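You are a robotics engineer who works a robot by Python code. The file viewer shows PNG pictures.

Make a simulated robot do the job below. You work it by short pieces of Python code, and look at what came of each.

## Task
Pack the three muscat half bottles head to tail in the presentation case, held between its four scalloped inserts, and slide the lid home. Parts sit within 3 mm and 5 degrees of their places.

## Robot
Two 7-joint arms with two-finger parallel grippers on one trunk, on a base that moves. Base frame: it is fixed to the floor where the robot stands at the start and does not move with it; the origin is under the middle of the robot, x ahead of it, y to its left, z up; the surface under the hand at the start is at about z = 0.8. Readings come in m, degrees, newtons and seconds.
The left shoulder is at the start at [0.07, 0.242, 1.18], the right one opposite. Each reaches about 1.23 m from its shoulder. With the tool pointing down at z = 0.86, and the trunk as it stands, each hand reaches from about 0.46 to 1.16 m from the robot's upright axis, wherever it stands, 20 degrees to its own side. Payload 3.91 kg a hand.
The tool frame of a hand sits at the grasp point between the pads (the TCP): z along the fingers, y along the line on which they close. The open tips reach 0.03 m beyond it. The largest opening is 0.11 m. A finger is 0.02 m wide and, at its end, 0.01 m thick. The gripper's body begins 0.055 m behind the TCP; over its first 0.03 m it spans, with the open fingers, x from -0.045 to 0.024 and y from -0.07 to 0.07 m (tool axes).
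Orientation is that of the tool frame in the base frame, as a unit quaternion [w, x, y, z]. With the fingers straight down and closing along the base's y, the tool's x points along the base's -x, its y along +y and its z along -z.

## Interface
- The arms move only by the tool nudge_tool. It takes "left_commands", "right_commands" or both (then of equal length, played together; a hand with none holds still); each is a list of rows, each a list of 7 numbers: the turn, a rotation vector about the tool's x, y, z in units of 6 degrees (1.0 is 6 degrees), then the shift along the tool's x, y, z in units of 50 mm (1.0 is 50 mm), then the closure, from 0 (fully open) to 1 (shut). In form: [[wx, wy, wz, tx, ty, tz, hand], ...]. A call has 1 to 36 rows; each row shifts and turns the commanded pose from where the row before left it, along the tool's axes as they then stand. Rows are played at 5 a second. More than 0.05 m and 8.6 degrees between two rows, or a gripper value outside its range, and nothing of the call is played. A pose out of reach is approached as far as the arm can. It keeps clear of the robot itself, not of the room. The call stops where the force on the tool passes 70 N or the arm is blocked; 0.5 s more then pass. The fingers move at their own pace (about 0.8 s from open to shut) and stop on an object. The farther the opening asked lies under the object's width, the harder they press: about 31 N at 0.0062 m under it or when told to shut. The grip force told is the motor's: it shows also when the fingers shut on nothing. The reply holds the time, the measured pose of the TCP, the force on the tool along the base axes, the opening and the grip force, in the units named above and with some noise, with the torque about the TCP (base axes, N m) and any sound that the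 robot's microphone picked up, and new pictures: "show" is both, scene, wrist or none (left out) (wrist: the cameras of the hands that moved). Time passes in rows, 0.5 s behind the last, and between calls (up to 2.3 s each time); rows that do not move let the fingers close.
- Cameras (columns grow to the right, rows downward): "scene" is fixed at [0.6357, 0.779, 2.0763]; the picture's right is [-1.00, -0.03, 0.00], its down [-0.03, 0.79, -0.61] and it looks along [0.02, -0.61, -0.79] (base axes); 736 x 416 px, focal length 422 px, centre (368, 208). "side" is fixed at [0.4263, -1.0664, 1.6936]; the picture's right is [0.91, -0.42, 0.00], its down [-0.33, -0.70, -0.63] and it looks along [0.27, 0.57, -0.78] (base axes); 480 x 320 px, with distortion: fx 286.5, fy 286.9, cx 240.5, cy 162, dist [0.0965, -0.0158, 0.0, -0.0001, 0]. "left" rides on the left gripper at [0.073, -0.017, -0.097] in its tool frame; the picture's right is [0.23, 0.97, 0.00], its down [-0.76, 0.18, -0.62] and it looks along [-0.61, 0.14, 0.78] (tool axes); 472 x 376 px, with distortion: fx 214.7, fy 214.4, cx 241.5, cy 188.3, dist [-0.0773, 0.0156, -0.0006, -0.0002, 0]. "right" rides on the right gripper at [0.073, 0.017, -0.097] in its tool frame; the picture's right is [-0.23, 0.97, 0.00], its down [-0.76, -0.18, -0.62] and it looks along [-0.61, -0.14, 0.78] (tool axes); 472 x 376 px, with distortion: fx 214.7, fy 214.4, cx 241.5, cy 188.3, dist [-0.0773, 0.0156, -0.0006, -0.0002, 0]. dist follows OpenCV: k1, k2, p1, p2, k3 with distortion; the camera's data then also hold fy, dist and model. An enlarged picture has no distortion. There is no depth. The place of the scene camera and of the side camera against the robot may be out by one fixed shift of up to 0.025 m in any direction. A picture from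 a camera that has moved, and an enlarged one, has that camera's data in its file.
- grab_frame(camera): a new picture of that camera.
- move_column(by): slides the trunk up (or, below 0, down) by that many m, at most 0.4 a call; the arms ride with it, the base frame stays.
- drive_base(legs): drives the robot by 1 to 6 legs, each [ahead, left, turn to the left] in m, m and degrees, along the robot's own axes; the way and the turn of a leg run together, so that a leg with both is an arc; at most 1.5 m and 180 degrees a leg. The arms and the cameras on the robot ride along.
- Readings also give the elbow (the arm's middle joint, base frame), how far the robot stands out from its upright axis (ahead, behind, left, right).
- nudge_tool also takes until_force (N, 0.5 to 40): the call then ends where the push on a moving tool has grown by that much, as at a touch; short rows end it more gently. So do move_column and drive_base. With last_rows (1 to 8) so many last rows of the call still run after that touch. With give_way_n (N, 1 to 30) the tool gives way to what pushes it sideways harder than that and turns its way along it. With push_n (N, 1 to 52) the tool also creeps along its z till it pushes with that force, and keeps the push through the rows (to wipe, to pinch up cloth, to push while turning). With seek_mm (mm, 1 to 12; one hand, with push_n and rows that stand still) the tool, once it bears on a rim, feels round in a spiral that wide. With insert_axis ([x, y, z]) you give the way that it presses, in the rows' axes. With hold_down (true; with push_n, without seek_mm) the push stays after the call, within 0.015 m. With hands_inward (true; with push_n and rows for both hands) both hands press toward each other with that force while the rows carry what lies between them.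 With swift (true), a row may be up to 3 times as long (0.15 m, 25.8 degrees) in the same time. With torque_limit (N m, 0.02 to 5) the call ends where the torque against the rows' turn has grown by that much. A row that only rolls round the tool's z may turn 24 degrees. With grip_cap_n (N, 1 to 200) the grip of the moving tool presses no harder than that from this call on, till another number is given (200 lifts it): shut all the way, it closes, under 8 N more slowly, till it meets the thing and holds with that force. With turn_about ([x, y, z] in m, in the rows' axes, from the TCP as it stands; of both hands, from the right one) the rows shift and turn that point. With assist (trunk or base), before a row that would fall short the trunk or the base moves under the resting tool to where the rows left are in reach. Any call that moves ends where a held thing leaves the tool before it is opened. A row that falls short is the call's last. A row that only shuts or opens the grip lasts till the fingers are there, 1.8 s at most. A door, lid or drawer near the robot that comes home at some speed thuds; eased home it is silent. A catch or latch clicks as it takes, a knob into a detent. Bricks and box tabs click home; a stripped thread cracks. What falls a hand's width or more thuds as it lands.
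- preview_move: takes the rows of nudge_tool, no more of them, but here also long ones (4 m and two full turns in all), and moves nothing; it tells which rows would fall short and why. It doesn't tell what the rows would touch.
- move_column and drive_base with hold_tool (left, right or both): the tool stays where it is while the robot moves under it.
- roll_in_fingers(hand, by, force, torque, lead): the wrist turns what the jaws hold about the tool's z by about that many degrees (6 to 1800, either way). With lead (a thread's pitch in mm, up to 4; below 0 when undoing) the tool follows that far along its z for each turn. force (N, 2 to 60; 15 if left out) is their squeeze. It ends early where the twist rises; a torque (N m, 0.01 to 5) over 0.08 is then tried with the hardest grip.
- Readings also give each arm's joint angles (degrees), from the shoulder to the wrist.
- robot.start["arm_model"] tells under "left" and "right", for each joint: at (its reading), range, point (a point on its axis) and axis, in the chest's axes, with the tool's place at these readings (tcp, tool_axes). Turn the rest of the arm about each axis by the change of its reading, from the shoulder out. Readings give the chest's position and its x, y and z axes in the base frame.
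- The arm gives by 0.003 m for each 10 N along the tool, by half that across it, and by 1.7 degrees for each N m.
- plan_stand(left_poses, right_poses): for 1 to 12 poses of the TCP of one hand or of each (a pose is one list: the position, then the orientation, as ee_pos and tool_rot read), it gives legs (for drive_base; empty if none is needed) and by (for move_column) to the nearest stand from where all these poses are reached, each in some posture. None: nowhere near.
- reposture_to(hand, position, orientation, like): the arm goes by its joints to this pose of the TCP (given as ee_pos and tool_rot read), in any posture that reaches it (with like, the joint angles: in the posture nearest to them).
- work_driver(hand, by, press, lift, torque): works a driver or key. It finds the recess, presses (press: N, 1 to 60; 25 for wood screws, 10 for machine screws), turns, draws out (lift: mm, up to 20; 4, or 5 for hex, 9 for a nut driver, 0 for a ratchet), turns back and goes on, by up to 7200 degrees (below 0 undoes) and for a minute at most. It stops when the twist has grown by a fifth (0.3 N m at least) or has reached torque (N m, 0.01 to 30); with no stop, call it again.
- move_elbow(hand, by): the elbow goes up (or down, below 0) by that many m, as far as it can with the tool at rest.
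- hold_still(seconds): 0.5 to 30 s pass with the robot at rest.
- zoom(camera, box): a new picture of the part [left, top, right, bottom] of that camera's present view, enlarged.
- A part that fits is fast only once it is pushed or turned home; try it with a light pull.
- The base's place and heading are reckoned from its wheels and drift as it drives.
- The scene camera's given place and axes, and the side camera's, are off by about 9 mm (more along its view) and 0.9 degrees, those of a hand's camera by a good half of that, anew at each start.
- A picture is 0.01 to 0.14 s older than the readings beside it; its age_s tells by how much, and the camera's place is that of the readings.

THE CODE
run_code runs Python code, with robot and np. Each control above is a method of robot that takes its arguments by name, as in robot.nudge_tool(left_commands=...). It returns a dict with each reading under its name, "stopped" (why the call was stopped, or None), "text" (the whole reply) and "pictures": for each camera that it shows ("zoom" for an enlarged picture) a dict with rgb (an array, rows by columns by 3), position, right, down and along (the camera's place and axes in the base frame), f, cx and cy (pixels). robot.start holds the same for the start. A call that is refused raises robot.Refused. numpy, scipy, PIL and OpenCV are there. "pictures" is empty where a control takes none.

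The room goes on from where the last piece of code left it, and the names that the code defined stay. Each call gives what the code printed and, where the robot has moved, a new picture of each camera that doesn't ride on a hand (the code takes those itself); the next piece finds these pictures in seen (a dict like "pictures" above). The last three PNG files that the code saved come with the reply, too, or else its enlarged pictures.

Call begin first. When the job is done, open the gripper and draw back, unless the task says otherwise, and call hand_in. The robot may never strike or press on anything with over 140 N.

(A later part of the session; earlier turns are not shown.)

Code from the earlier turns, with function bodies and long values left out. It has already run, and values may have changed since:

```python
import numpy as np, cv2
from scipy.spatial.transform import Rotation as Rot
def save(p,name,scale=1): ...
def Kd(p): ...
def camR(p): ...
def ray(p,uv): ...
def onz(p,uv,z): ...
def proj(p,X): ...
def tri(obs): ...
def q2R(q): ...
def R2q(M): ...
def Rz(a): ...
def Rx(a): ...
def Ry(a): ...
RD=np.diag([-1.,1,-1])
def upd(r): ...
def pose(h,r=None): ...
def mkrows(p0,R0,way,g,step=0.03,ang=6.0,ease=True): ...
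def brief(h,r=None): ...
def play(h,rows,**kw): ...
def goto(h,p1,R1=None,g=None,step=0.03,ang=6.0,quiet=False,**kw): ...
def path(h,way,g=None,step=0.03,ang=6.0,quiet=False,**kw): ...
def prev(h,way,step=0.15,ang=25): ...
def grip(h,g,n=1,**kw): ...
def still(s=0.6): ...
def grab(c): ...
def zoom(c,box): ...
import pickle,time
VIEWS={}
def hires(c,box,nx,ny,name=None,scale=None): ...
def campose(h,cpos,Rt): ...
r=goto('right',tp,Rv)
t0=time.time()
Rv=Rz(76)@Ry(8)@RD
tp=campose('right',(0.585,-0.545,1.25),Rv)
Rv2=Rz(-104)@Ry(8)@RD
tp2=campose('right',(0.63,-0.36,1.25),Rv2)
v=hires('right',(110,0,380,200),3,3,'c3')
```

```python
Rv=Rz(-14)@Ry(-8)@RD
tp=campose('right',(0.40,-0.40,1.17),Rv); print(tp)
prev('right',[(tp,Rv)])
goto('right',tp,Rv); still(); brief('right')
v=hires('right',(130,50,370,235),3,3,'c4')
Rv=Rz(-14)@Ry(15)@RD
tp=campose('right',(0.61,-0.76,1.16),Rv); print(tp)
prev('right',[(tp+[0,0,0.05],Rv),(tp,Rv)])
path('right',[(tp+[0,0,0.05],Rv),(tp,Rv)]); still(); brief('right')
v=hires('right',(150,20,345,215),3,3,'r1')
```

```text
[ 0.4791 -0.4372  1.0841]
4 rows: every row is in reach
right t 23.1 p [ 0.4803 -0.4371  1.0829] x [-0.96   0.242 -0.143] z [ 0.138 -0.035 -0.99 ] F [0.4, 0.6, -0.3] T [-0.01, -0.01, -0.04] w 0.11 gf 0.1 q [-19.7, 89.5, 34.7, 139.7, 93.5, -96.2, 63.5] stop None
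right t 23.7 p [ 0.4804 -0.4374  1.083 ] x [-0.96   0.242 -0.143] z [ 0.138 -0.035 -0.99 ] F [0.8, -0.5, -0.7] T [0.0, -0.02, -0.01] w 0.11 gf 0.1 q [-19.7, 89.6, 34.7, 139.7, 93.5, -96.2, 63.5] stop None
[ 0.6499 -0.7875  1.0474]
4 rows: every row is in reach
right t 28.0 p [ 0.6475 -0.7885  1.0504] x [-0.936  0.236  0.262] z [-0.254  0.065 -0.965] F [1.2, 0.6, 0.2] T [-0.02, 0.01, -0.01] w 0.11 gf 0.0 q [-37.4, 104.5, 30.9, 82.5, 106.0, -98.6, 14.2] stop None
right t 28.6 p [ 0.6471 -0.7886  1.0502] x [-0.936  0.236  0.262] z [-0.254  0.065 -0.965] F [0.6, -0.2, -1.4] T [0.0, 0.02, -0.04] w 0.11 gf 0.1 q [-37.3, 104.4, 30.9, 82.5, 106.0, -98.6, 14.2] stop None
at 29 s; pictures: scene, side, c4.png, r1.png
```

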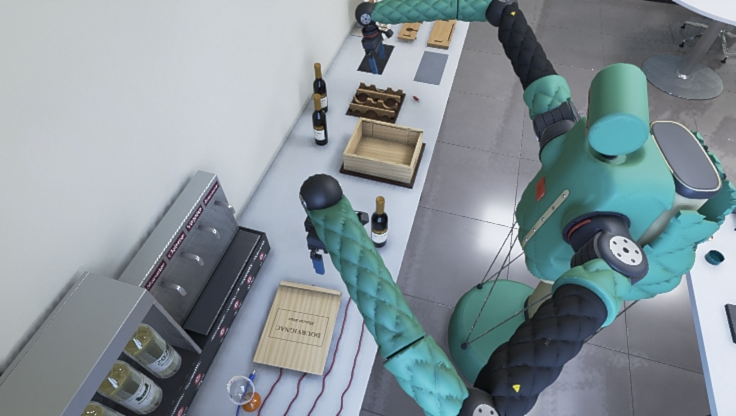

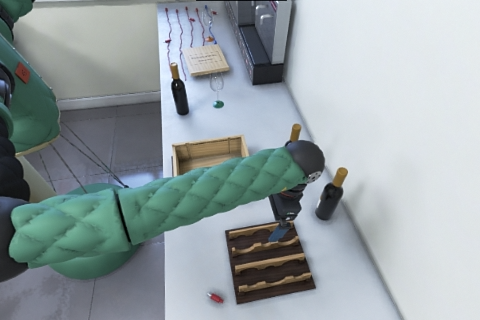

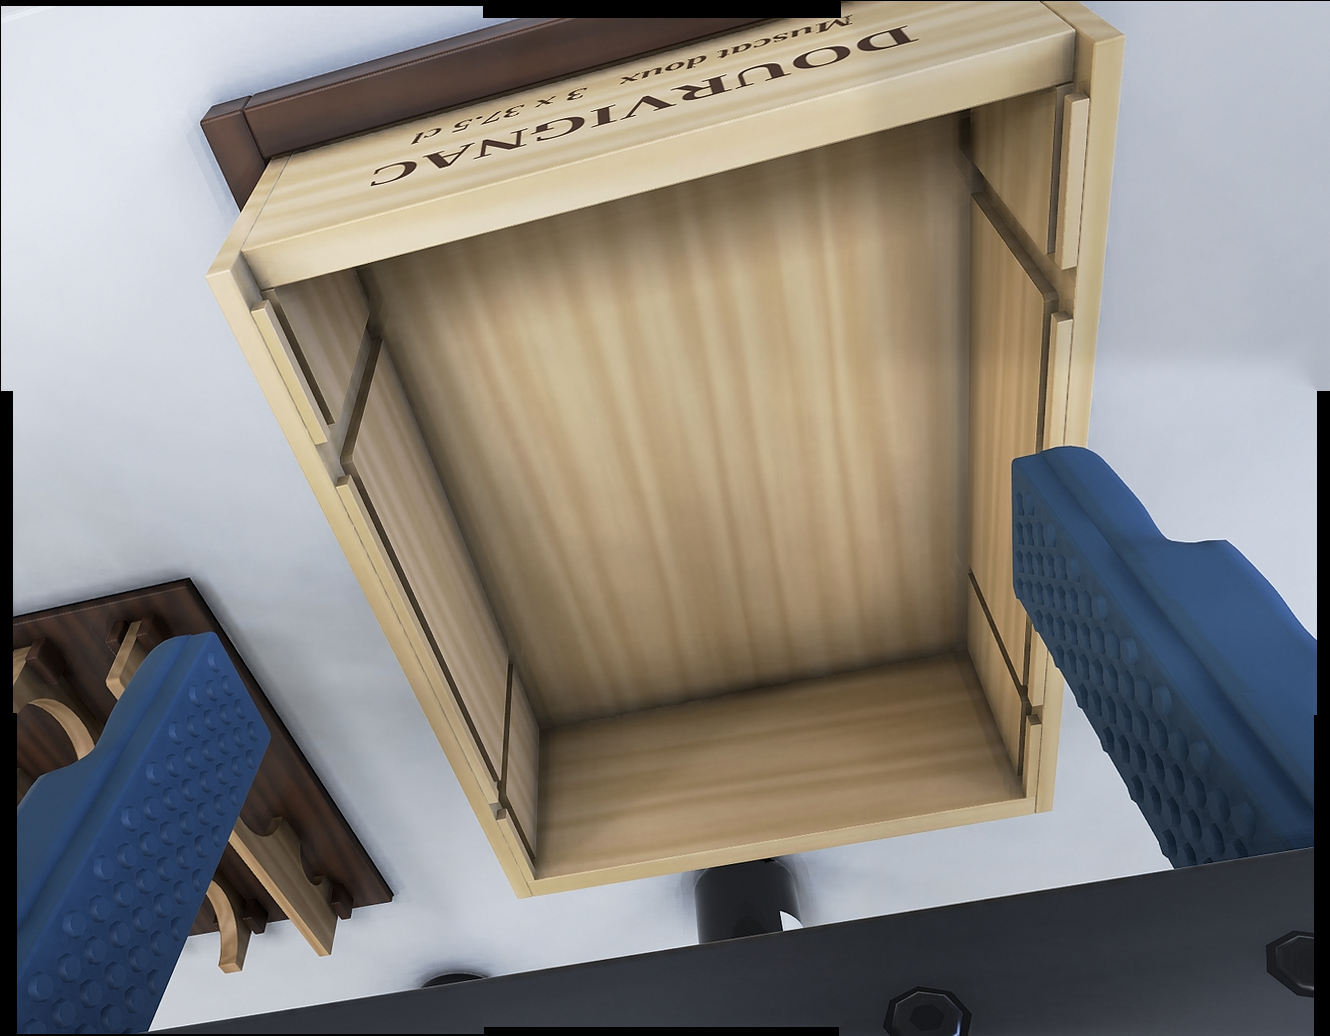

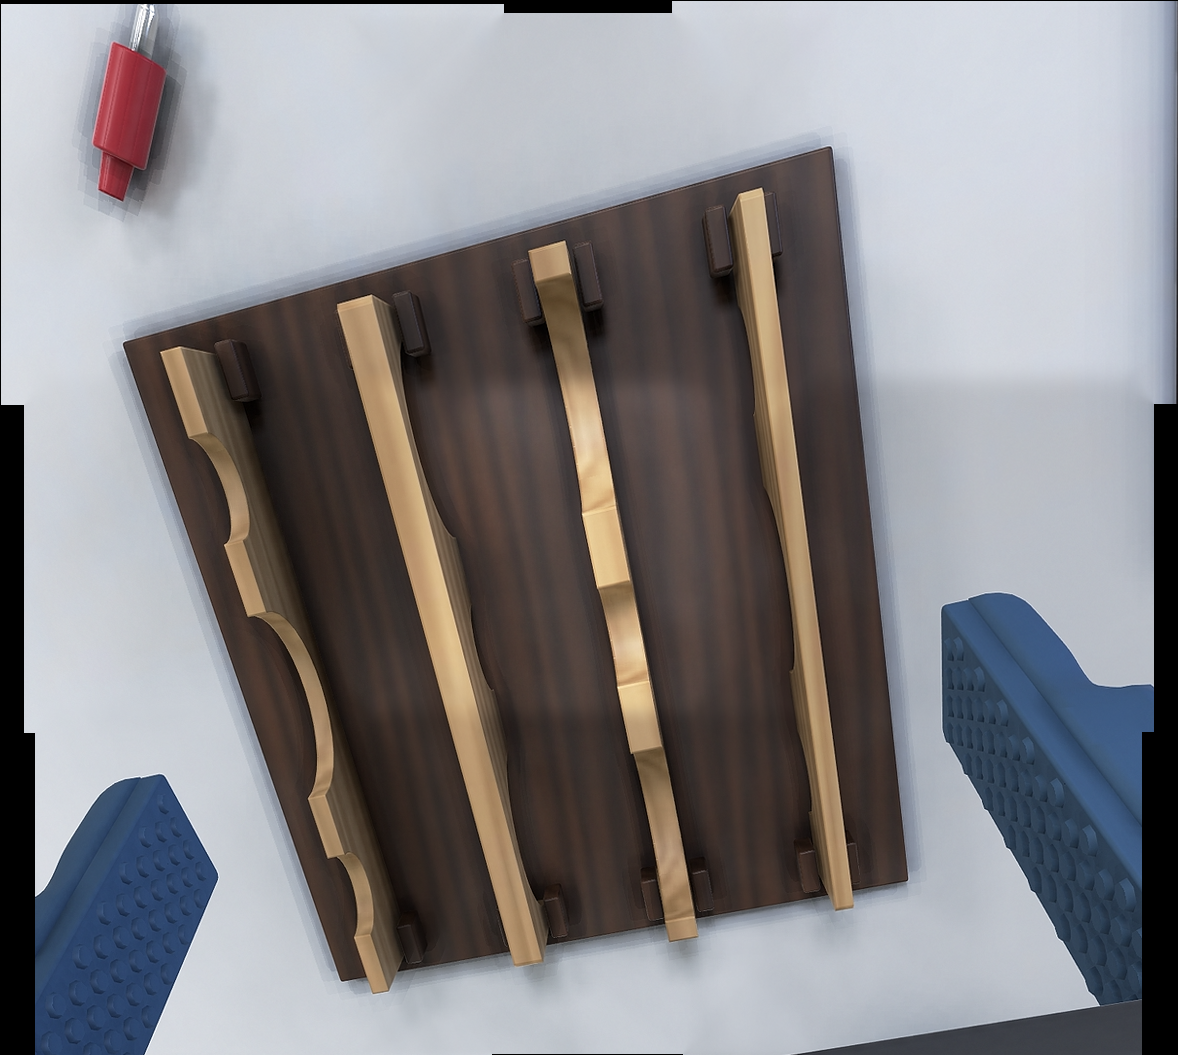

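```python
Rv=Rz(76)@Ry(0)@RD
tp=campose('right',(0.605,-0.93,1.15),Rv); print(tp)
prev('right',[(tp,Rv)])
goto('right',tp,Rv); still(); brief('right')
v=hires('right',(130,30,370,225),3,3,'r2')
Rv=Rz(-104)@Ry(0)@RD
tp=campose('right',(0.675,-0.63,1.15),Rv); print(tp)
prev('right',[(tp,Rz(-14)@RD),(tp,Rv)])
path('right',[(tp,Rz(-14)@RD),(tp,Rv)]); still(); brief('right')
v=hires('right',(130,30,370,225),3,3,'r3')
```

```text
[ 0.6392 -0.8633  1.053 ]
4 rows: every row is in reach
right t 32.6 p [ 0.6398 -0.861   1.0524] x [-0.241 -0.97   0.002] z [ 0.002 -0.003 -1.   ] F [0.1, 0.4, -0.7] T [-0.03, 0.0, 0.01] w 0.11 gf 0.0 q [-33.8, 95.5, 35.6, 81.9, 94.1, -91.7, -81.0] stop None
right t 33.2 p [ 0.6397 -0.8611  1.0522] x [-0.241 -0.97   0.001] z [ 0.001 -0.002 -1.   ] F [0.1, 0.5, -0.2] T [-0.02, -0.01, 0.01] w 0.11 gf 0.0 q [-33.8, 95.5, 35.6, 81.9, 94.0, -91.7, -80.9] stop None
[ 0.6408 -0.6967  1.053 ]
8 rows: every row is in reach
right t 40.2 p [ 0.6408 -0.698   1.0534] x [0.241 0.97  0.   ] z [ 0.  0. -1.] F [0.2, 0.2, 0.5] T [0.0, 0.01, 0.01] w 0.11 gf 0.1 q [-31.5, 96.2, 34.0, 100.4, 95.3, -91.0, 117.8] stop None
right t 40.8 p [ 0.6408 -0.6981  1.0533] x [0.241 0.97  0.   ] z [ 0.  0. -1.] F [-1.3, -0.2, 0.5] T [-0.04, 0.03, 0.02] w 0.11 gf 0.1 q [-31.5, 96.2, 34.0, 100.4, 95.3, -91.0, 117.6] stop None
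at 41 s; pictures: scene, side, r2.png, r3.png
```

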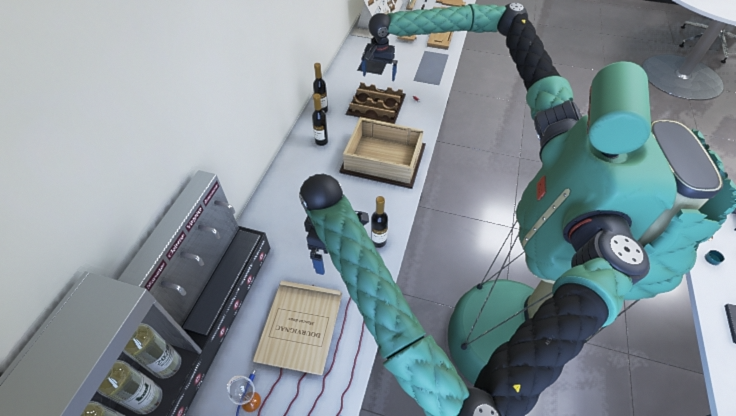

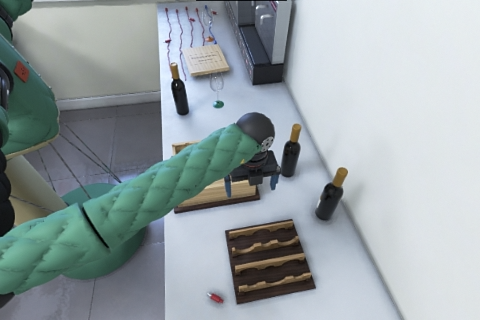

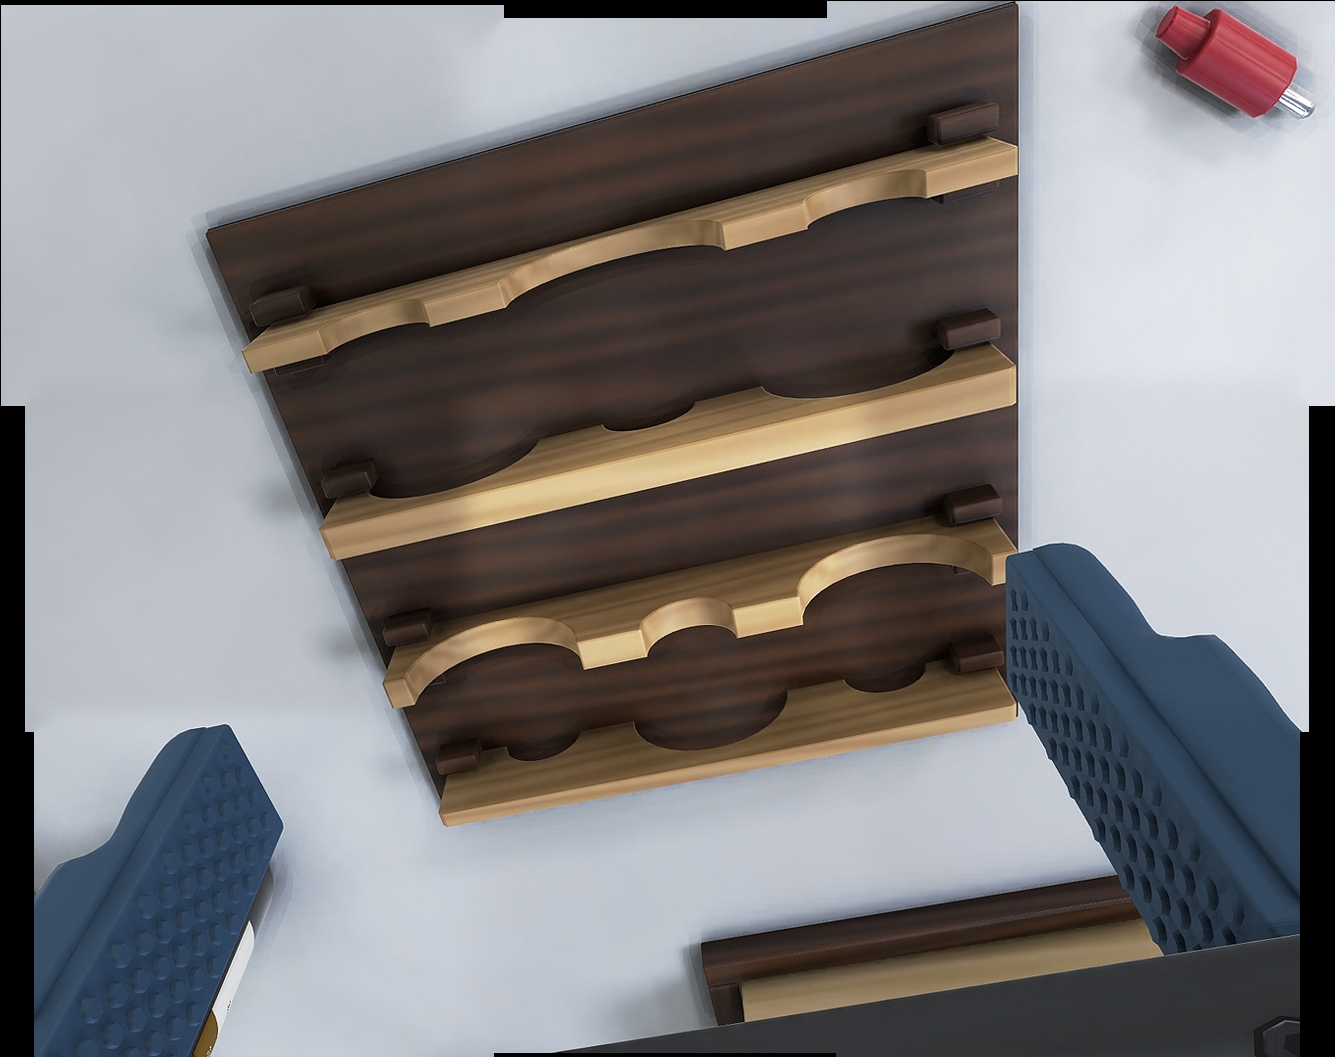

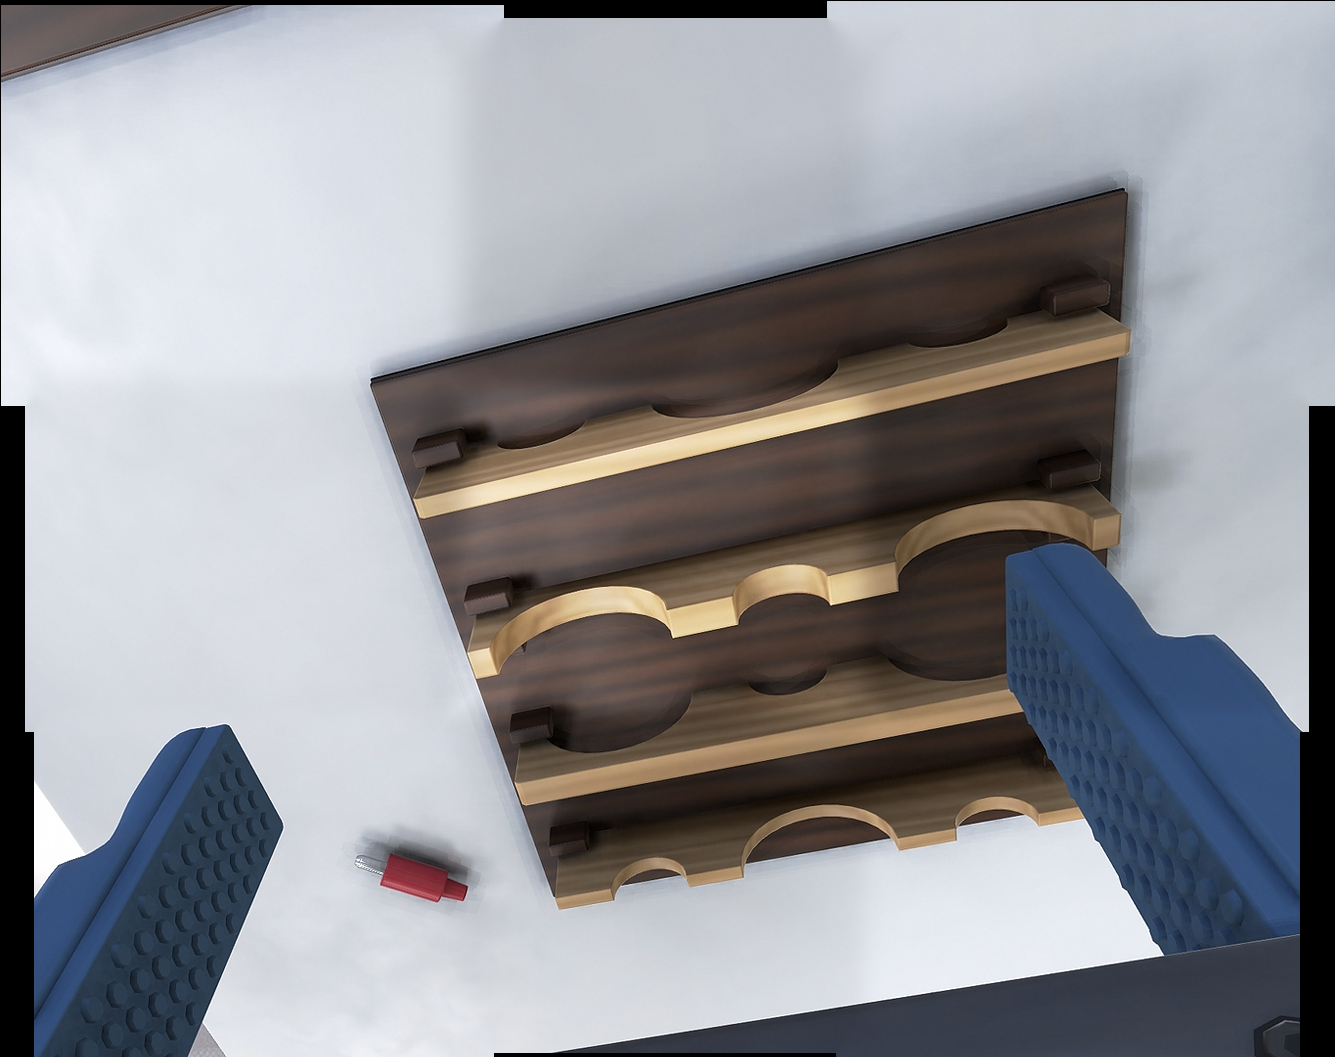

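```python
from scipy.optimize import least_squares
OBS={
'c1':{'NR':(136,235),'NL':(857,22),'FR':(371,976),'FL':(912,886),'NRi':(156,231),'NLi':(835,27),'Ra':(181,266),'Rb':(222,401),'Rc':(240,446),'Rd':(354,838),'Re':(361,860),'La':(822,81),'Lb':(834,238),'Lc':(836,291),'kNL':(126,689)},
'c2':{'FR':(269,405),'NR':(1110,168),'FL':(481,951),'NRi':(1110,195),'Ra':(1072,222),'Rb':(941,257),'Rc':(893,270),'Rd':(455,391),'Re':(426,399)},
'c3':{'NL':(311,414),'FL':(1158,195),'NR':(505,960),'NLi':(318,436),'La':(352,442),'Lb':(461,413),'Lc':(502,403),'Ld':(946,290),'Le':(979,281),'kNL':(830,983)},
'c4':{'NR':(206,275),'NL':(1124,35),'FR':(521,897),'FL':(1052,810),'kNL':(190,579),'kFL':(393,901),'NLi':(1094,42)},
'r1':{'kNL':(831,147),'kNR':(124,342),'kFR':(341,981),'kFL':(907,881),'1NR':(160,351),'1NL':(181,347),'1FR':(372,993),'1FL':(389,991),'2NR':(337,303),'2NL':(372,295),'2FR':(515,966),'2FL':(542,963),'3NR':(529,250),'3NL':(566,241),'3FR':(670,941),'3FL':(697,937),'4NR':(739,193),'4NL':(763,188),'4FR':(835,910),'4FL':(853,908)},
'r2':{'kNR':(1017,3),'kFR':(206,232),'1NR':(1017,147),'1NL':(1017,173),'1FR':(243,352),'1FL':(251,373),'2NR':(1015,367),'2NL':(1015,402),'2FR':(322,531),'2FL':(333,560),'3FR':(385,685),'3FL':(394,709),'4FR':(440,814),'4FL':(446,827),'4NL':(1014,719)},
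'r3':{'kNL':(371,380),'kFL':(1126,190),'4NL':(414,499),'4NR':(421,519),'4FL':(1130,331),'4FR':(1130,353),'3NL':(468,652),'3NR':(477,679),'3FL':(1120,515),'3FR':(1119,545),'2NL':(516,783),'2NR':(524,805),'1NL':(556,898),'1NR':(560,910)},
}
CAL={'right':np.zeros(7),'left':np.zeros(7)}
def cor(p,d=None):
    if p.get('cam') not in CAL: return p
    d=CAL[p['cam']] if d is None else d
    M=camR(p); q=dict(p); M2=M@Rot.from_rotvec(d[:3]).as_matrix()
    q['position']=np.array(p['position'])+M@d[3:6]; q['right'],q['down'],q['along']=M2.T
    q['f']=p['f']*(1+d[6]); 
    if 'fy' in p: q['fy']=p['fy']*(1+d[6])
    q['cam']=None
    return q
def pp(p,X):
    c=(np.atleast_2d(X)-np.array(p['position']))@camR(p)
    return np.stack([p['cx']+p['f']*c[:,0]/c[:,2],p['cy']+p['f']*c[:,1]/c[:,2]],1)
def BA(OBS,usef=False,pw=None):
    names=sorted({n for o in OBS.values() for n in o if sum(n in q for q in OBS.values())>=2})
    X0=np.array([tri([(VIEWS[v],o[n]) for v,o in OBS.items() if n in o])[0] for n in names])
    vs=list(OBS)
    def res(x):
        d=x[:7].copy(); 
        if not usef: d[6]=0
        X=x[7:7+3*len(names)].reshape(-1,3); e=x[7+3*len(names):].reshape(-1,6); out=[]
        for k,v in enumerate(vs):
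            o=OBS[v]; ns=[n for n in o if n in names]
            dd=d.copy()
            if pw: dd[:6]+=e[k]
            out.append((pp(cor(VIEWS[v],dd),X[[names.index(n) for n in ns]])-np.array([o[n] for n in ns])).ravel())
        out.append((e/np.array([pw[0]]*3+[pw[1]]*3)).ravel() if pw else e.ravel())
        return np.concatenate(out)
    s=least_squares(res,np.concatenate([np.zeros(7),X0.ravel(),np.zeros(6*len(vs))]),loss='soft_l1',x_scale=1e-3)
    print('rms',np.sqrt(np.mean(s.fun**2)),'rot deg',np.degrees(s.x[:3]),'t mm',s.x[3:6]*1e3,'f',s.x[6])
    if pw: print((s.x[7+3*len(names):].reshape(-1,6)*np.array([57.3]*3+[1e3]*3)).round(2))
    return s.x[:7]*[1,1,1,1,1,1,usef],dict(zip(names,s.x[7:7+3*len(names)].reshape(-1,3))),s
d,P,s=BA(OBS); d2,P2,s2=BA(OBS,True); d3,P3,s3=BA(OBS,False,(np.radians(0.06),0.0002))
for n in P: print(n,P[n],P3[n])
```

```text
rms 0.8405631641421726 rot deg [ 0.2194 -0.2116  0.0944] t mm [ 1.9499  2.2932 -7.0286] f 0.03624625445550997
rms 0.8318810777380865 rot deg [ 0.2189 -0.2269  0.1052] t mm [ 2.0043  2.3581 -7.9528] f 0.0024704855151631215
rms 0.46877079099729385 rot deg [ 0.1462 -0.2415  0.2059] t mm [ 2.07    1.6499 -6.2261] f -0.04204438902797994
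[[ 0.04 -0.03 -0.11 -0.14 -0.12  0.07]
 [-0.03 -0.02 -0.03 -0.07  0.07 -0.02]
 [-0.    0.03  0.03  0.08 -0.02  0.11]
 [ 0.03  0.03  0.07  0.14  0.01 -0.22]
 [-0.02 -0.05 -0.03 -0.06  0.05 -0.05]
 [-0.01  0.02 -0.    0.02 -0.01  0.09]
 [ 0.01  0.01  0.03  0.03  0.01 -0.02]]
1FL [ 0.7321 -0.9092  0.8418] [ 0.7311 -0.9088  0.843 ]
1FR [ 0.7298 -0.9146  0.8432] [ 0.7289 -0.9142  0.8443]
1NL [ 0.5292 -0.8581  0.8428] [ 0.5295 -0.8577  0.8432]
1NR [ 0.5278 -0.8636  0.8437] [ 0.5282 -0.8632  0.8442]
2FL [ 0.7447 -0.8542  0.8428] [ 0.7439 -0.8543  0.8439]
2FR [ 0.7419 -0.8633  0.8428] [ 0.741  -0.8633  0.8439]
2NL [ 0.5434 -0.8034  0.8426] [ 0.5437 -0.8033  0.843 ]
2NR [ 0.541  -0.8129  0.8432] [ 0.5413 -0.8127  0.8436]
3FL [ 0.7574 -0.8017  0.8447] [ 0.757 -0.802  0.845]
3FR [ 0.755  -0.8109  0.8448] [ 0.7545 -0.811   0.8452]
3NL [ 0.5569 -0.7503  0.8446] [ 0.5571 -0.7506  0.844 ]
3NR [ 0.5543 -0.76    0.8451] [ 0.5545 -0.7602  0.8445]
4FL [ 0.7698 -0.751   0.8442] [ 0.7695 -0.7514  0.8445]
4FR [ 0.7687 -0.7567  0.8437] [ 0.7684 -0.7571  0.844 ]
4NL [ 0.5697 -0.7     0.8433] [ 0.5702 -0.7002  0.8435]
4NR [ 0.5681 -0.7059  0.8443] [ 0.5684 -0.7062  0.8437]
FL [ 0.7704 -0.3825  0.8979] [ 0.7699 -0.3831  0.8985]
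FR [ 0.7155 -0.598   0.8973] [ 0.7151 -0.5977  0.8972]
La [ 0.5172 -0.3289  0.9014] [ 0.5169 -0.329   0.8995]
Lb [ 0.5544 -0.338   0.8997] [ 0.5542 -0.3382  0.898 ]
Lc [ 0.5676 -0.3415  0.8974] [ 0.5675 -0.3418  0.8959]
NL [ 0.5085 -0.3155  0.8987] [ 0.5088 -0.3158  0.8985]
NLi [ 0.5066 -0.3219  0.8992] [ 0.5069 -0.3221  0.8989]
NR [ 0.453  -0.5308  0.8992] [ 0.4533 -0.5302  0.8987]
NRi [ 0.4538 -0.5246  0.8959] [ 0.455  -0.5239  0.8983]
Ra [ 0.465  -0.5232  0.8946] [ 0.466  -0.5226  0.8968]
Rb [ 0.5031 -0.5333  0.8938] [ 0.5038 -0.5326  0.8963]
Rc [ 0.5165 -0.5369  0.8888] [ 0.5171 -0.5362  0.8914]
Rd [ 0.6579 -0.5727  0.8957] [ 0.6574 -0.5721  0.8977]
Re [ 0.6678 -0.5753  0.8956] [ 0.6672 -0.5747  0.8972]
kFL [ 0.7875 -0.7284  0.8048] [ 0.7878 -0.7292  0.8037]
kFR [ 0.7352 -0.9433  0.8011] [ 0.734  -0.9427  0.8029]
kNL [ 0.5648 -0.6716  0.8022] [ 0.5649 -0.6719  0.801 ]
kNR [ 0.5099 -0.8862  0.8014] [ 0.5105 -0.8856  0.8028]
at 41 s; pictures: none, as the robot has not moved
```

```python
CAL['right']=(d+d3)/2
YAW=-14.45; O=np.array([0.6118,-0.4567,0.0]); RU=Rz(YAW)
def W(u,v,z): return O+RU@np.array([u,v,z],float)
def U(p): return RU.T@(np.array(p,float)-O)
def rect(p,o,e1,e2,r1,r2,res=0.00025,grid=0.01,lab=True):
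    p=cor(p)
    a=np.arange(r1[0],r1[1],res); b=np.arange(r2[1],r2[0],-res)
    A,B=np.meshgrid(a,b); X=np.array(o)+A[...,None]*np.array(e1)+B[...,None]*np.array(e2)
    uv=(proj(p,X.reshape(-1,3)) if 'dist' in p else pp(p,X.reshape(-1,3))).reshape(A.shape+(2,)).astype(np.float32)
    im=cv2.remap(np.asarray(p['rgb']),uv[...,0],uv[...,1],cv2.INTER_CUBIC)
    if grid:
        im=im.copy()
        for g in np.arange(np.ceil(r1[0]/grid),np.floor(r1[1]/grid)+1)*grid:
            x=int(round((g-r1[0])/res)); cv2.line(im,(x,0),(x,8),(255,0,0),1); cv2.line(im,(x,im.shape[0]-8),(x,im.shape[0]),(255,0,0),1)
            if lab: cv2.putText(im,'%d'%round(g*1e3),(x-12,20),cv2.FONT_HERSHEY_SIMPLEX,0.33,(255,0,0),1,cv2.LINE_AA)
            for g2 in np.arange(np.ceil(r2[0]/grid),np.floor(r2[1]/grid)+1)*grid:
                y=int(round((r2[1]-g2)/res)); cv2.circle(im,(x,y),1,(255,0,0),-1)
        for g in np.arange(np.ceil(r2[0]/grid),np.floor(r2[1]/grid)+1)*grid:
            y=int(round((r2[1]-g)/res)); cv2.line(im,(0,y),(8,y),(255,0,0),1)
            if lab: cv2.putText(im,'%d'%round(g*1e3),(10,y+4),cv2.FONT_HERSHEY_SIMPLEX,0.33,(255,0,0),1,cv2.LINE_AA)
    return im
def top(p,z,ur,vr,**k): return rect(p,W(0,0,z),RU[:,0],RU[:,1],ur,vr,**k)
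rows=[]
for vr in ((0.09,0.12),(-0.12,-0.09)):
    for n in ('c1','c2','c3','c4'):
        rows.append(top(VIEWS[n],0.898,(-0.145,0.145),vr,res=0.0002))
save(np.vstack(rows),'a.png')
for n in P: print(n,(U(P3[n])*1e3).round(1))
```

```text
1FL [ 228.4 -408.1  843. ]
1FR [ 227.6 -413.8  844.3]
1NL [  20.4 -408.8  843.2]
1NR [  20.5 -414.5  844.2]
2FL [ 227.1 -352.   843.9]
2FR [ 226.6 -361.5  843.9]
2NL [  20.6 -352.6  843. ]
2NR [  20.6 -362.3  843.6]
3FL [ 226.8 -298.1  845. ]
3FR [ 226.6 -307.5  845.2]
3NL [  20.4 -298.2  844. ]
3NR [  20.3 -308.2  844.5]
4FL [ 226.3 -246.   844.5]
4FR [ 226.6 -251.8  844. ]
4NL [  20.5 -246.2  843.5]
4NR [  20.2 -252.4  843.7]
FL [134.7 110.7 898.5]
FR [ 135.2 -110.8  897.2]
La [-123.8  100.   899.5]
Lb [-85.3 100.3 898. ]
Lc [-71.5 100.2 895.9]
NL [-134.9  110.7  898.5]
NLi [-135.2  104.2  898.9]
NR [-135.2 -110.7  898.7]
NRi [-135.1 -104.2  898.3]
Ra [-124.7 -100.2  896.8]
Rb [ -85.7 -100.4  896.3]
Rc [ -71.8 -100.6  891.4]
Rd [  72.9 -100.4  897.7]
Re [  83.1 -100.4  897.2]
kFL [ 238.4 -219.9  803.7]
kFR [ 239.6 -440.1  802.9]
kNL [   8.3 -220.1  801. ]
kNR [   8.9 -440.6  802.8]
at 41 s; pictures: a.png
```

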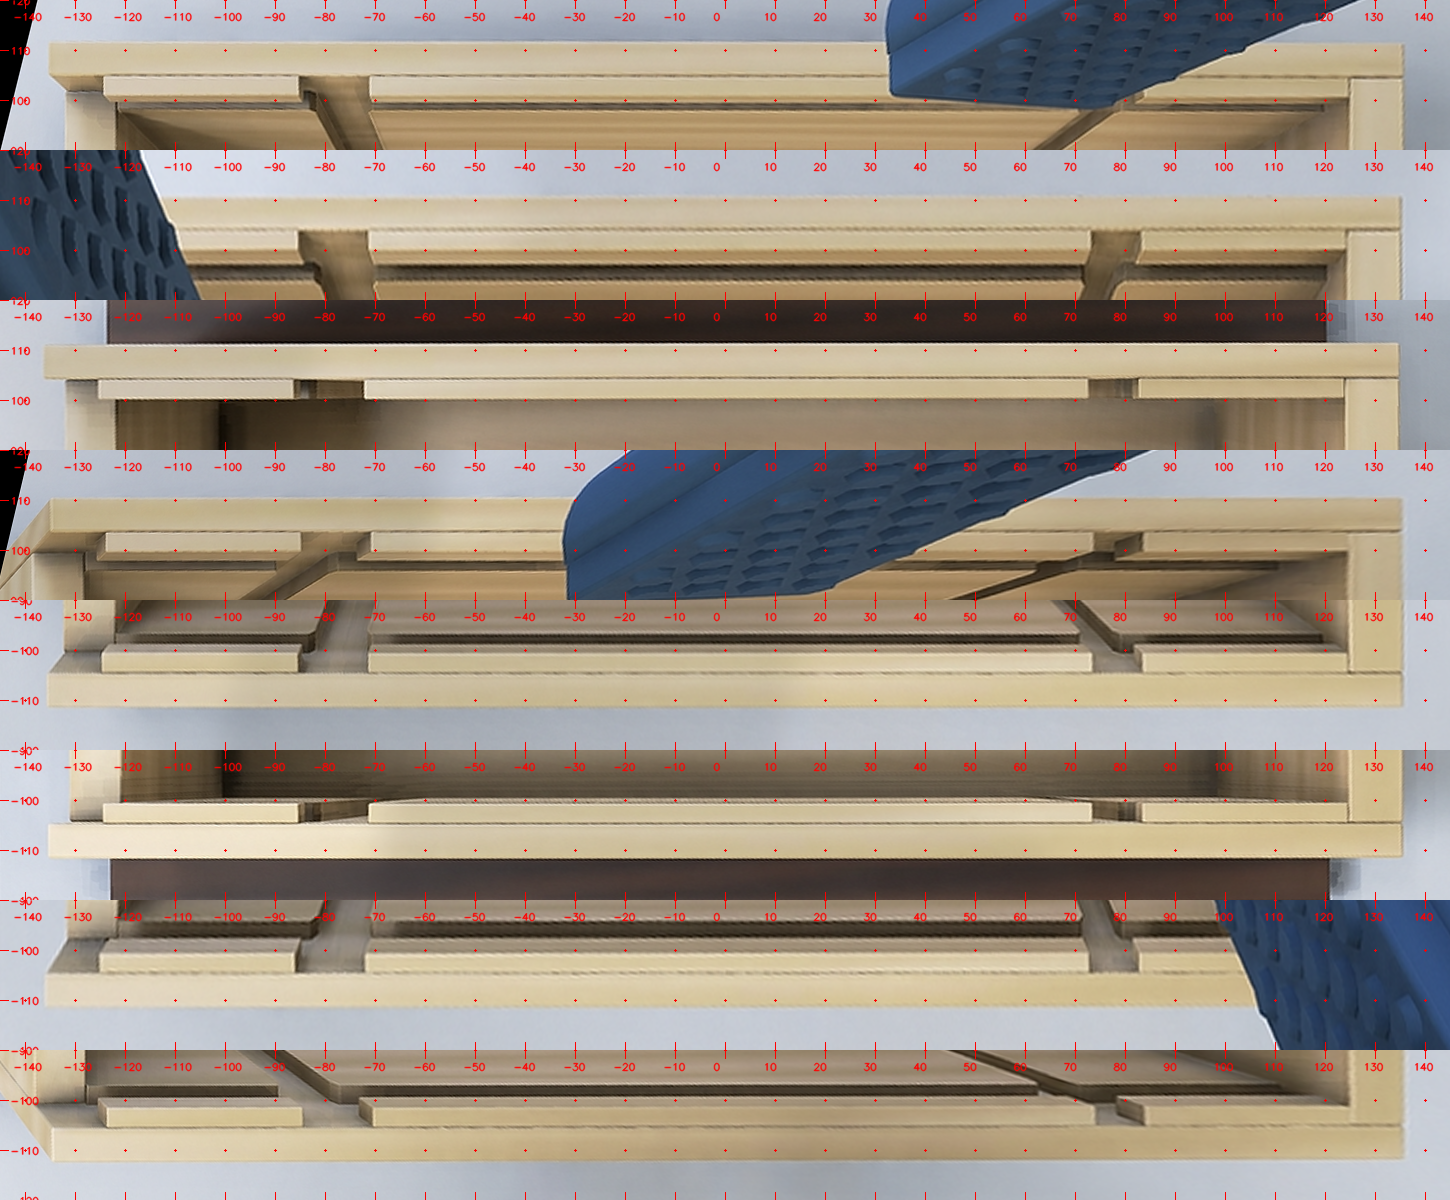

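```python
EZ=np.array([0,0,1.])
def elevU(p,v,ur,zr,**k): return rect(p,W(0,v,0),RU[:,0],EZ,ur,zr,**k)
def elevV(p,u,vr,zr,**k): return rect(p,W(u,0,0),RU[:,1],EZ,vr,zr,**k)
save(np.vstack([elevU(VIEWS['c2'],0.1003,(-0.145,0.145),(0.80,0.91),res=0.0002),elevU(VIEWS['c3'],-0.1003,(-0.145,0.145),(0.80,0.91),res=0.0002)]),'a.png')
save(np.vstack([elevU(VIEWS['r3'],-0.4085,(0.0,0.25),(0.795,0.855),res=0.0002),elevU(VIEWS['r3'],-0.3523,(0.0,0.25),(0.795,0.855),res=0.0002),elevU(VIEWS['r2'],-0.3079,(0.0,0.25),(0.795,0.855),res=0.0002),elevU(VIEWS['r2'],-0.2521,(0.0,0.25),(0.795,0.855),res=0.0002)]),'b.png')
save(np.vstack([top(VIEWS[n],0.844,(0.0,0.25),(-0.425,-0.235),res=0.0003) for n in ('r1',)]),'c.png')
```

```text
at 41 s; pictures: a.png, b.png, c.png
```

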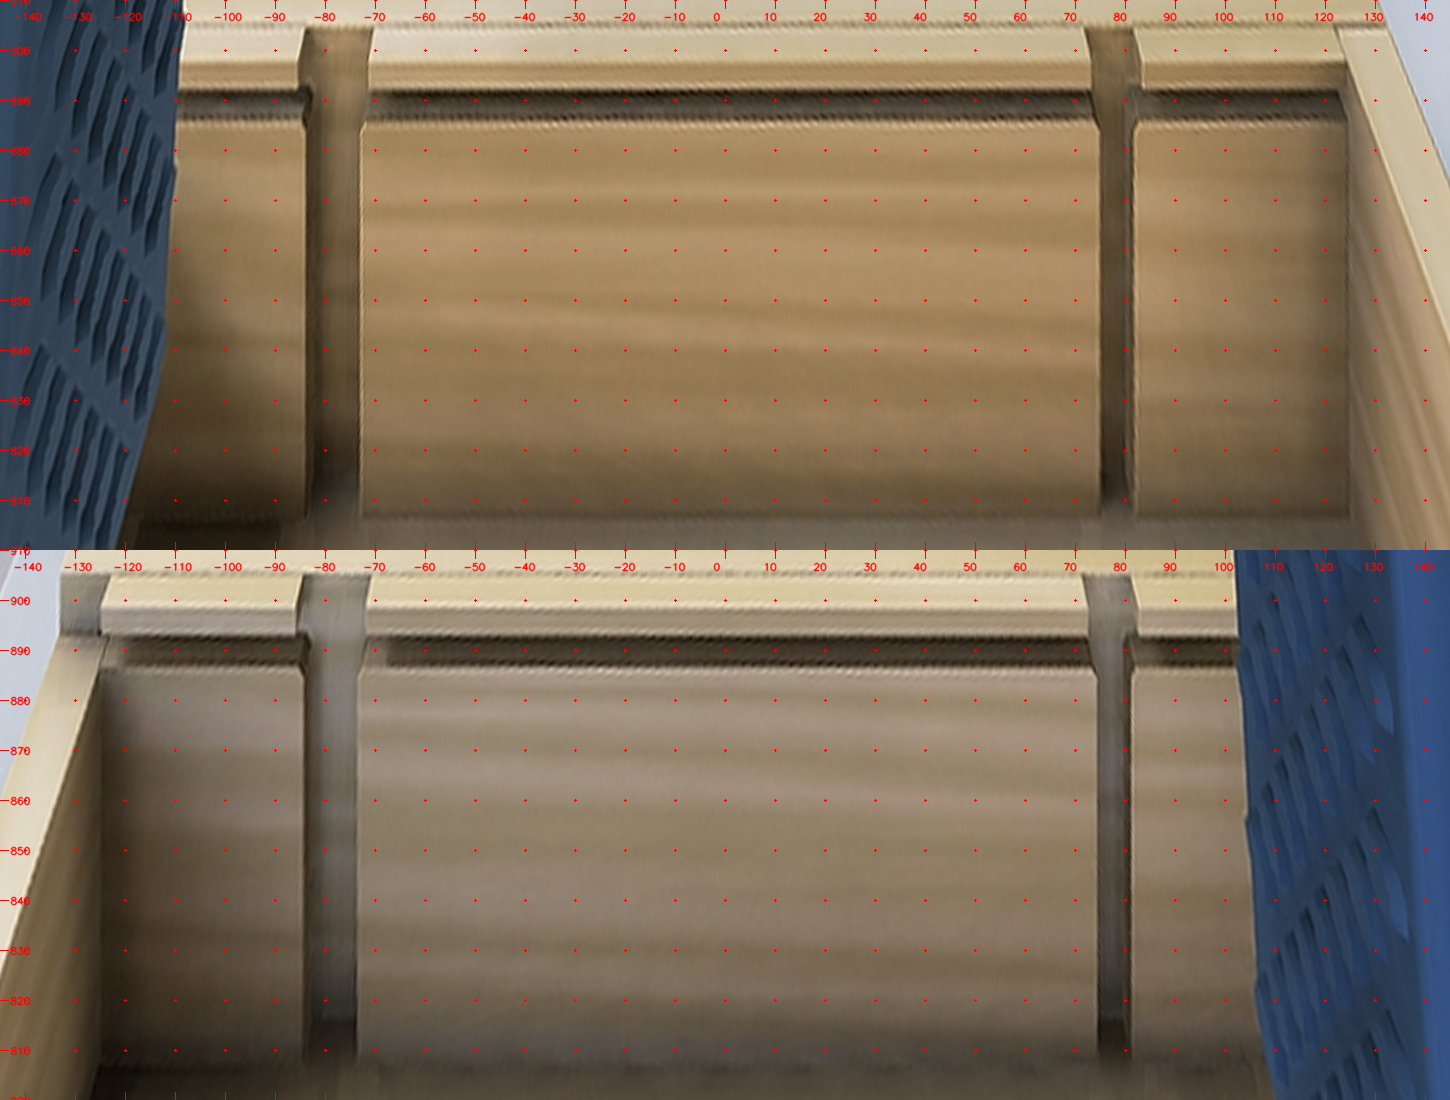

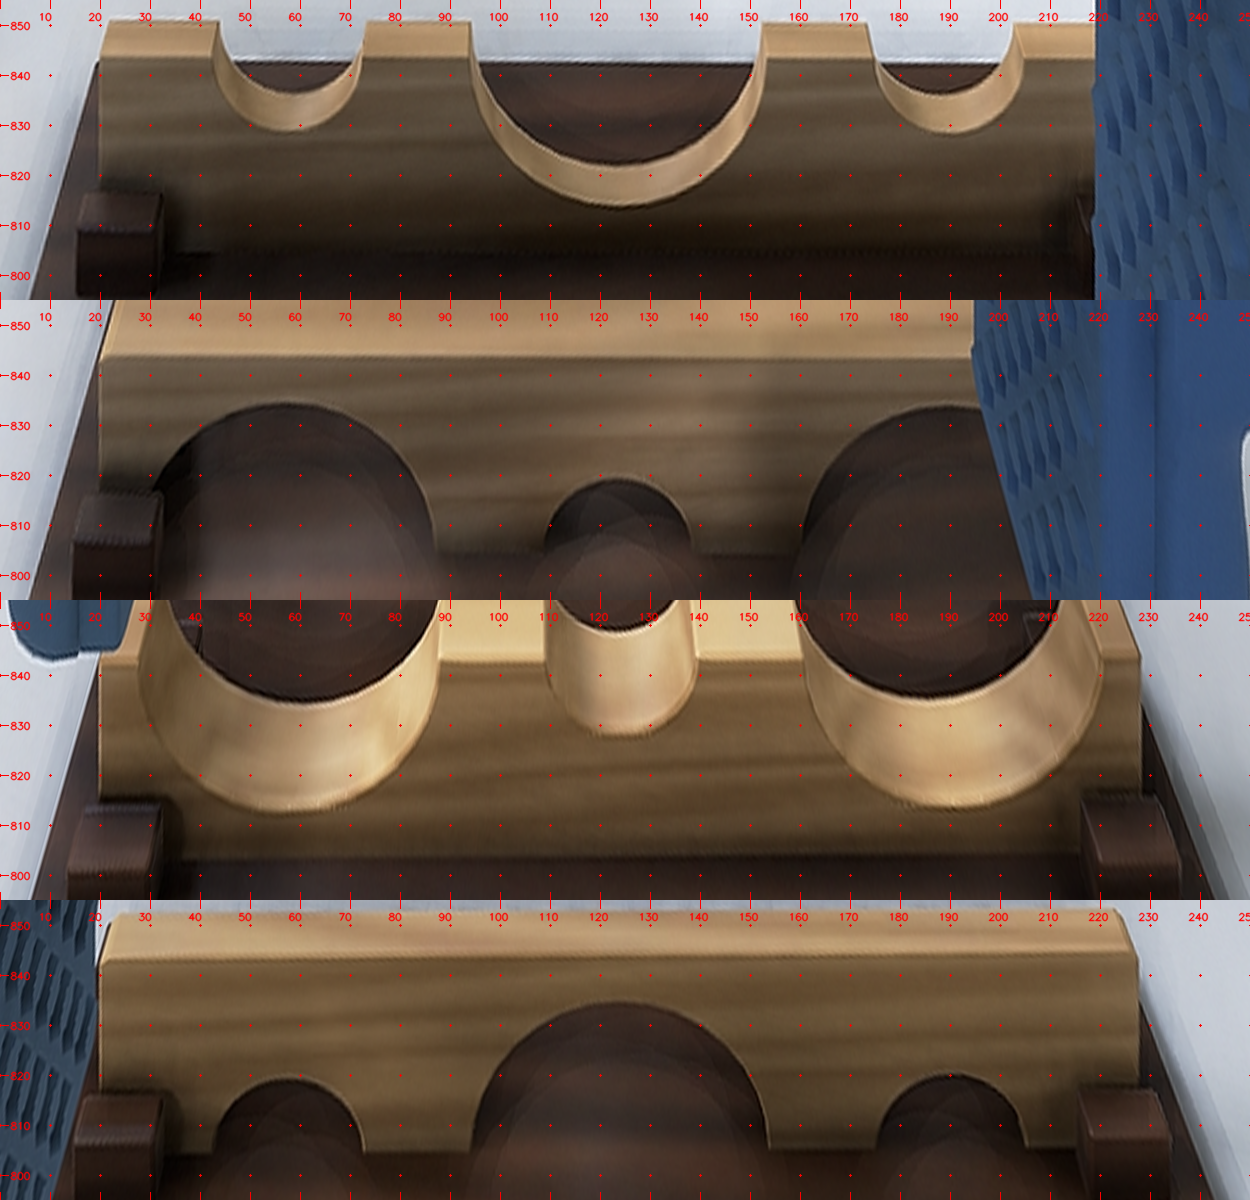

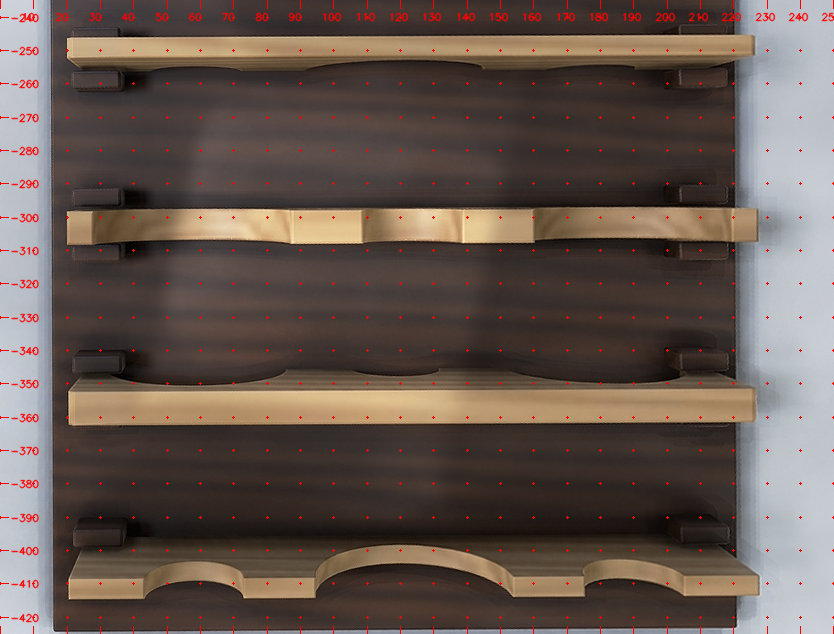

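```python
v=VIEWS['c2']; tp_,Rt=v['tool']
pts=np.array([[0.01,0.055,0.03],[-0.01,0.055,0.03],[0.01,-0.055,0.03],[-0.01,-0.055,0.03]])
print('nominal',pp(v,tp_+pts@Rt.T).round(1).tolist()); 
for dd in (d,d2,d3): print('cal',pp(cor(v,dd),tp_+pts@Rt.T).round(1).tolist())
for n,v in VIEWS.items():
    tp_,Rt=v['tool']; print(n,(Rt.T@(v['position']-tp_)*1e3).round(2),(Rt.T@camR(v))[:,2],(Rt.T@camR(v))[:,0])
save(np.hstack([VIEWS['c2']['rgb'][620:1000,960:1340],VIEWS['c2']['rgb'][620:1000,60:440]]),'a.png',2)
p=zoom('side',(270,115,360,230)); VIEWS['bs']=p; save(p,'b.png',2)
p=zoom('scene',(295,55,345,150)); VIEWS['bsc']=p; save(p,'c.png',2)
```

```text
nominal [[1021.4, 641.3], [1020.7, 765.9], [289.2, 795.6], [344.0, 896.4]]
cal [[992.8, 642.7], [994.9, 761.5], [297.9, 791.6], [349.9, 888.5]]
cal [[991.3, 643.3], [993.6, 761.6], [299.1, 791.7], [350.8, 888.3]]
cal [[994.0, 643.4], [996.3, 762.8], [295.5, 794.4], [348.2, 891.4]]
c1 [ 73.07  18.86 -98.2 ] [-0.6039 -0.1435  0.784 ] [-0.2299  0.9732  0.001 ]
c2 [ 71.88  17.63 -97.51] [-0.6049 -0.1403  0.7838] [-0.2249  0.9744  0.0009]
c3 [ 74.37  16.78 -98.68] [-0.6077 -0.1409  0.7816] [-0.226   0.9741 -0.0001]
c4 [  73.34   18.16 -100.2 ] [-0.6052 -0.1415  0.7834] [-0.226   0.9741  0.0013]
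r1 [ 72.19  18.78 -96.54] [-0.6059 -0.1401  0.7831] [-0.2251  0.9743  0.0001]
r2 [ 73.66  17.1  -98.54] [-0.6067 -0.1423  0.7821] [-0.2268  0.9739  0.0013]
r3 [ 74.63  16.68 -97.8 ] [-0.6074 -0.1417  0.7816] [-0.2269  0.9739  0.0003]
at 41 s; pictures: a.png, b.png, c.png
```

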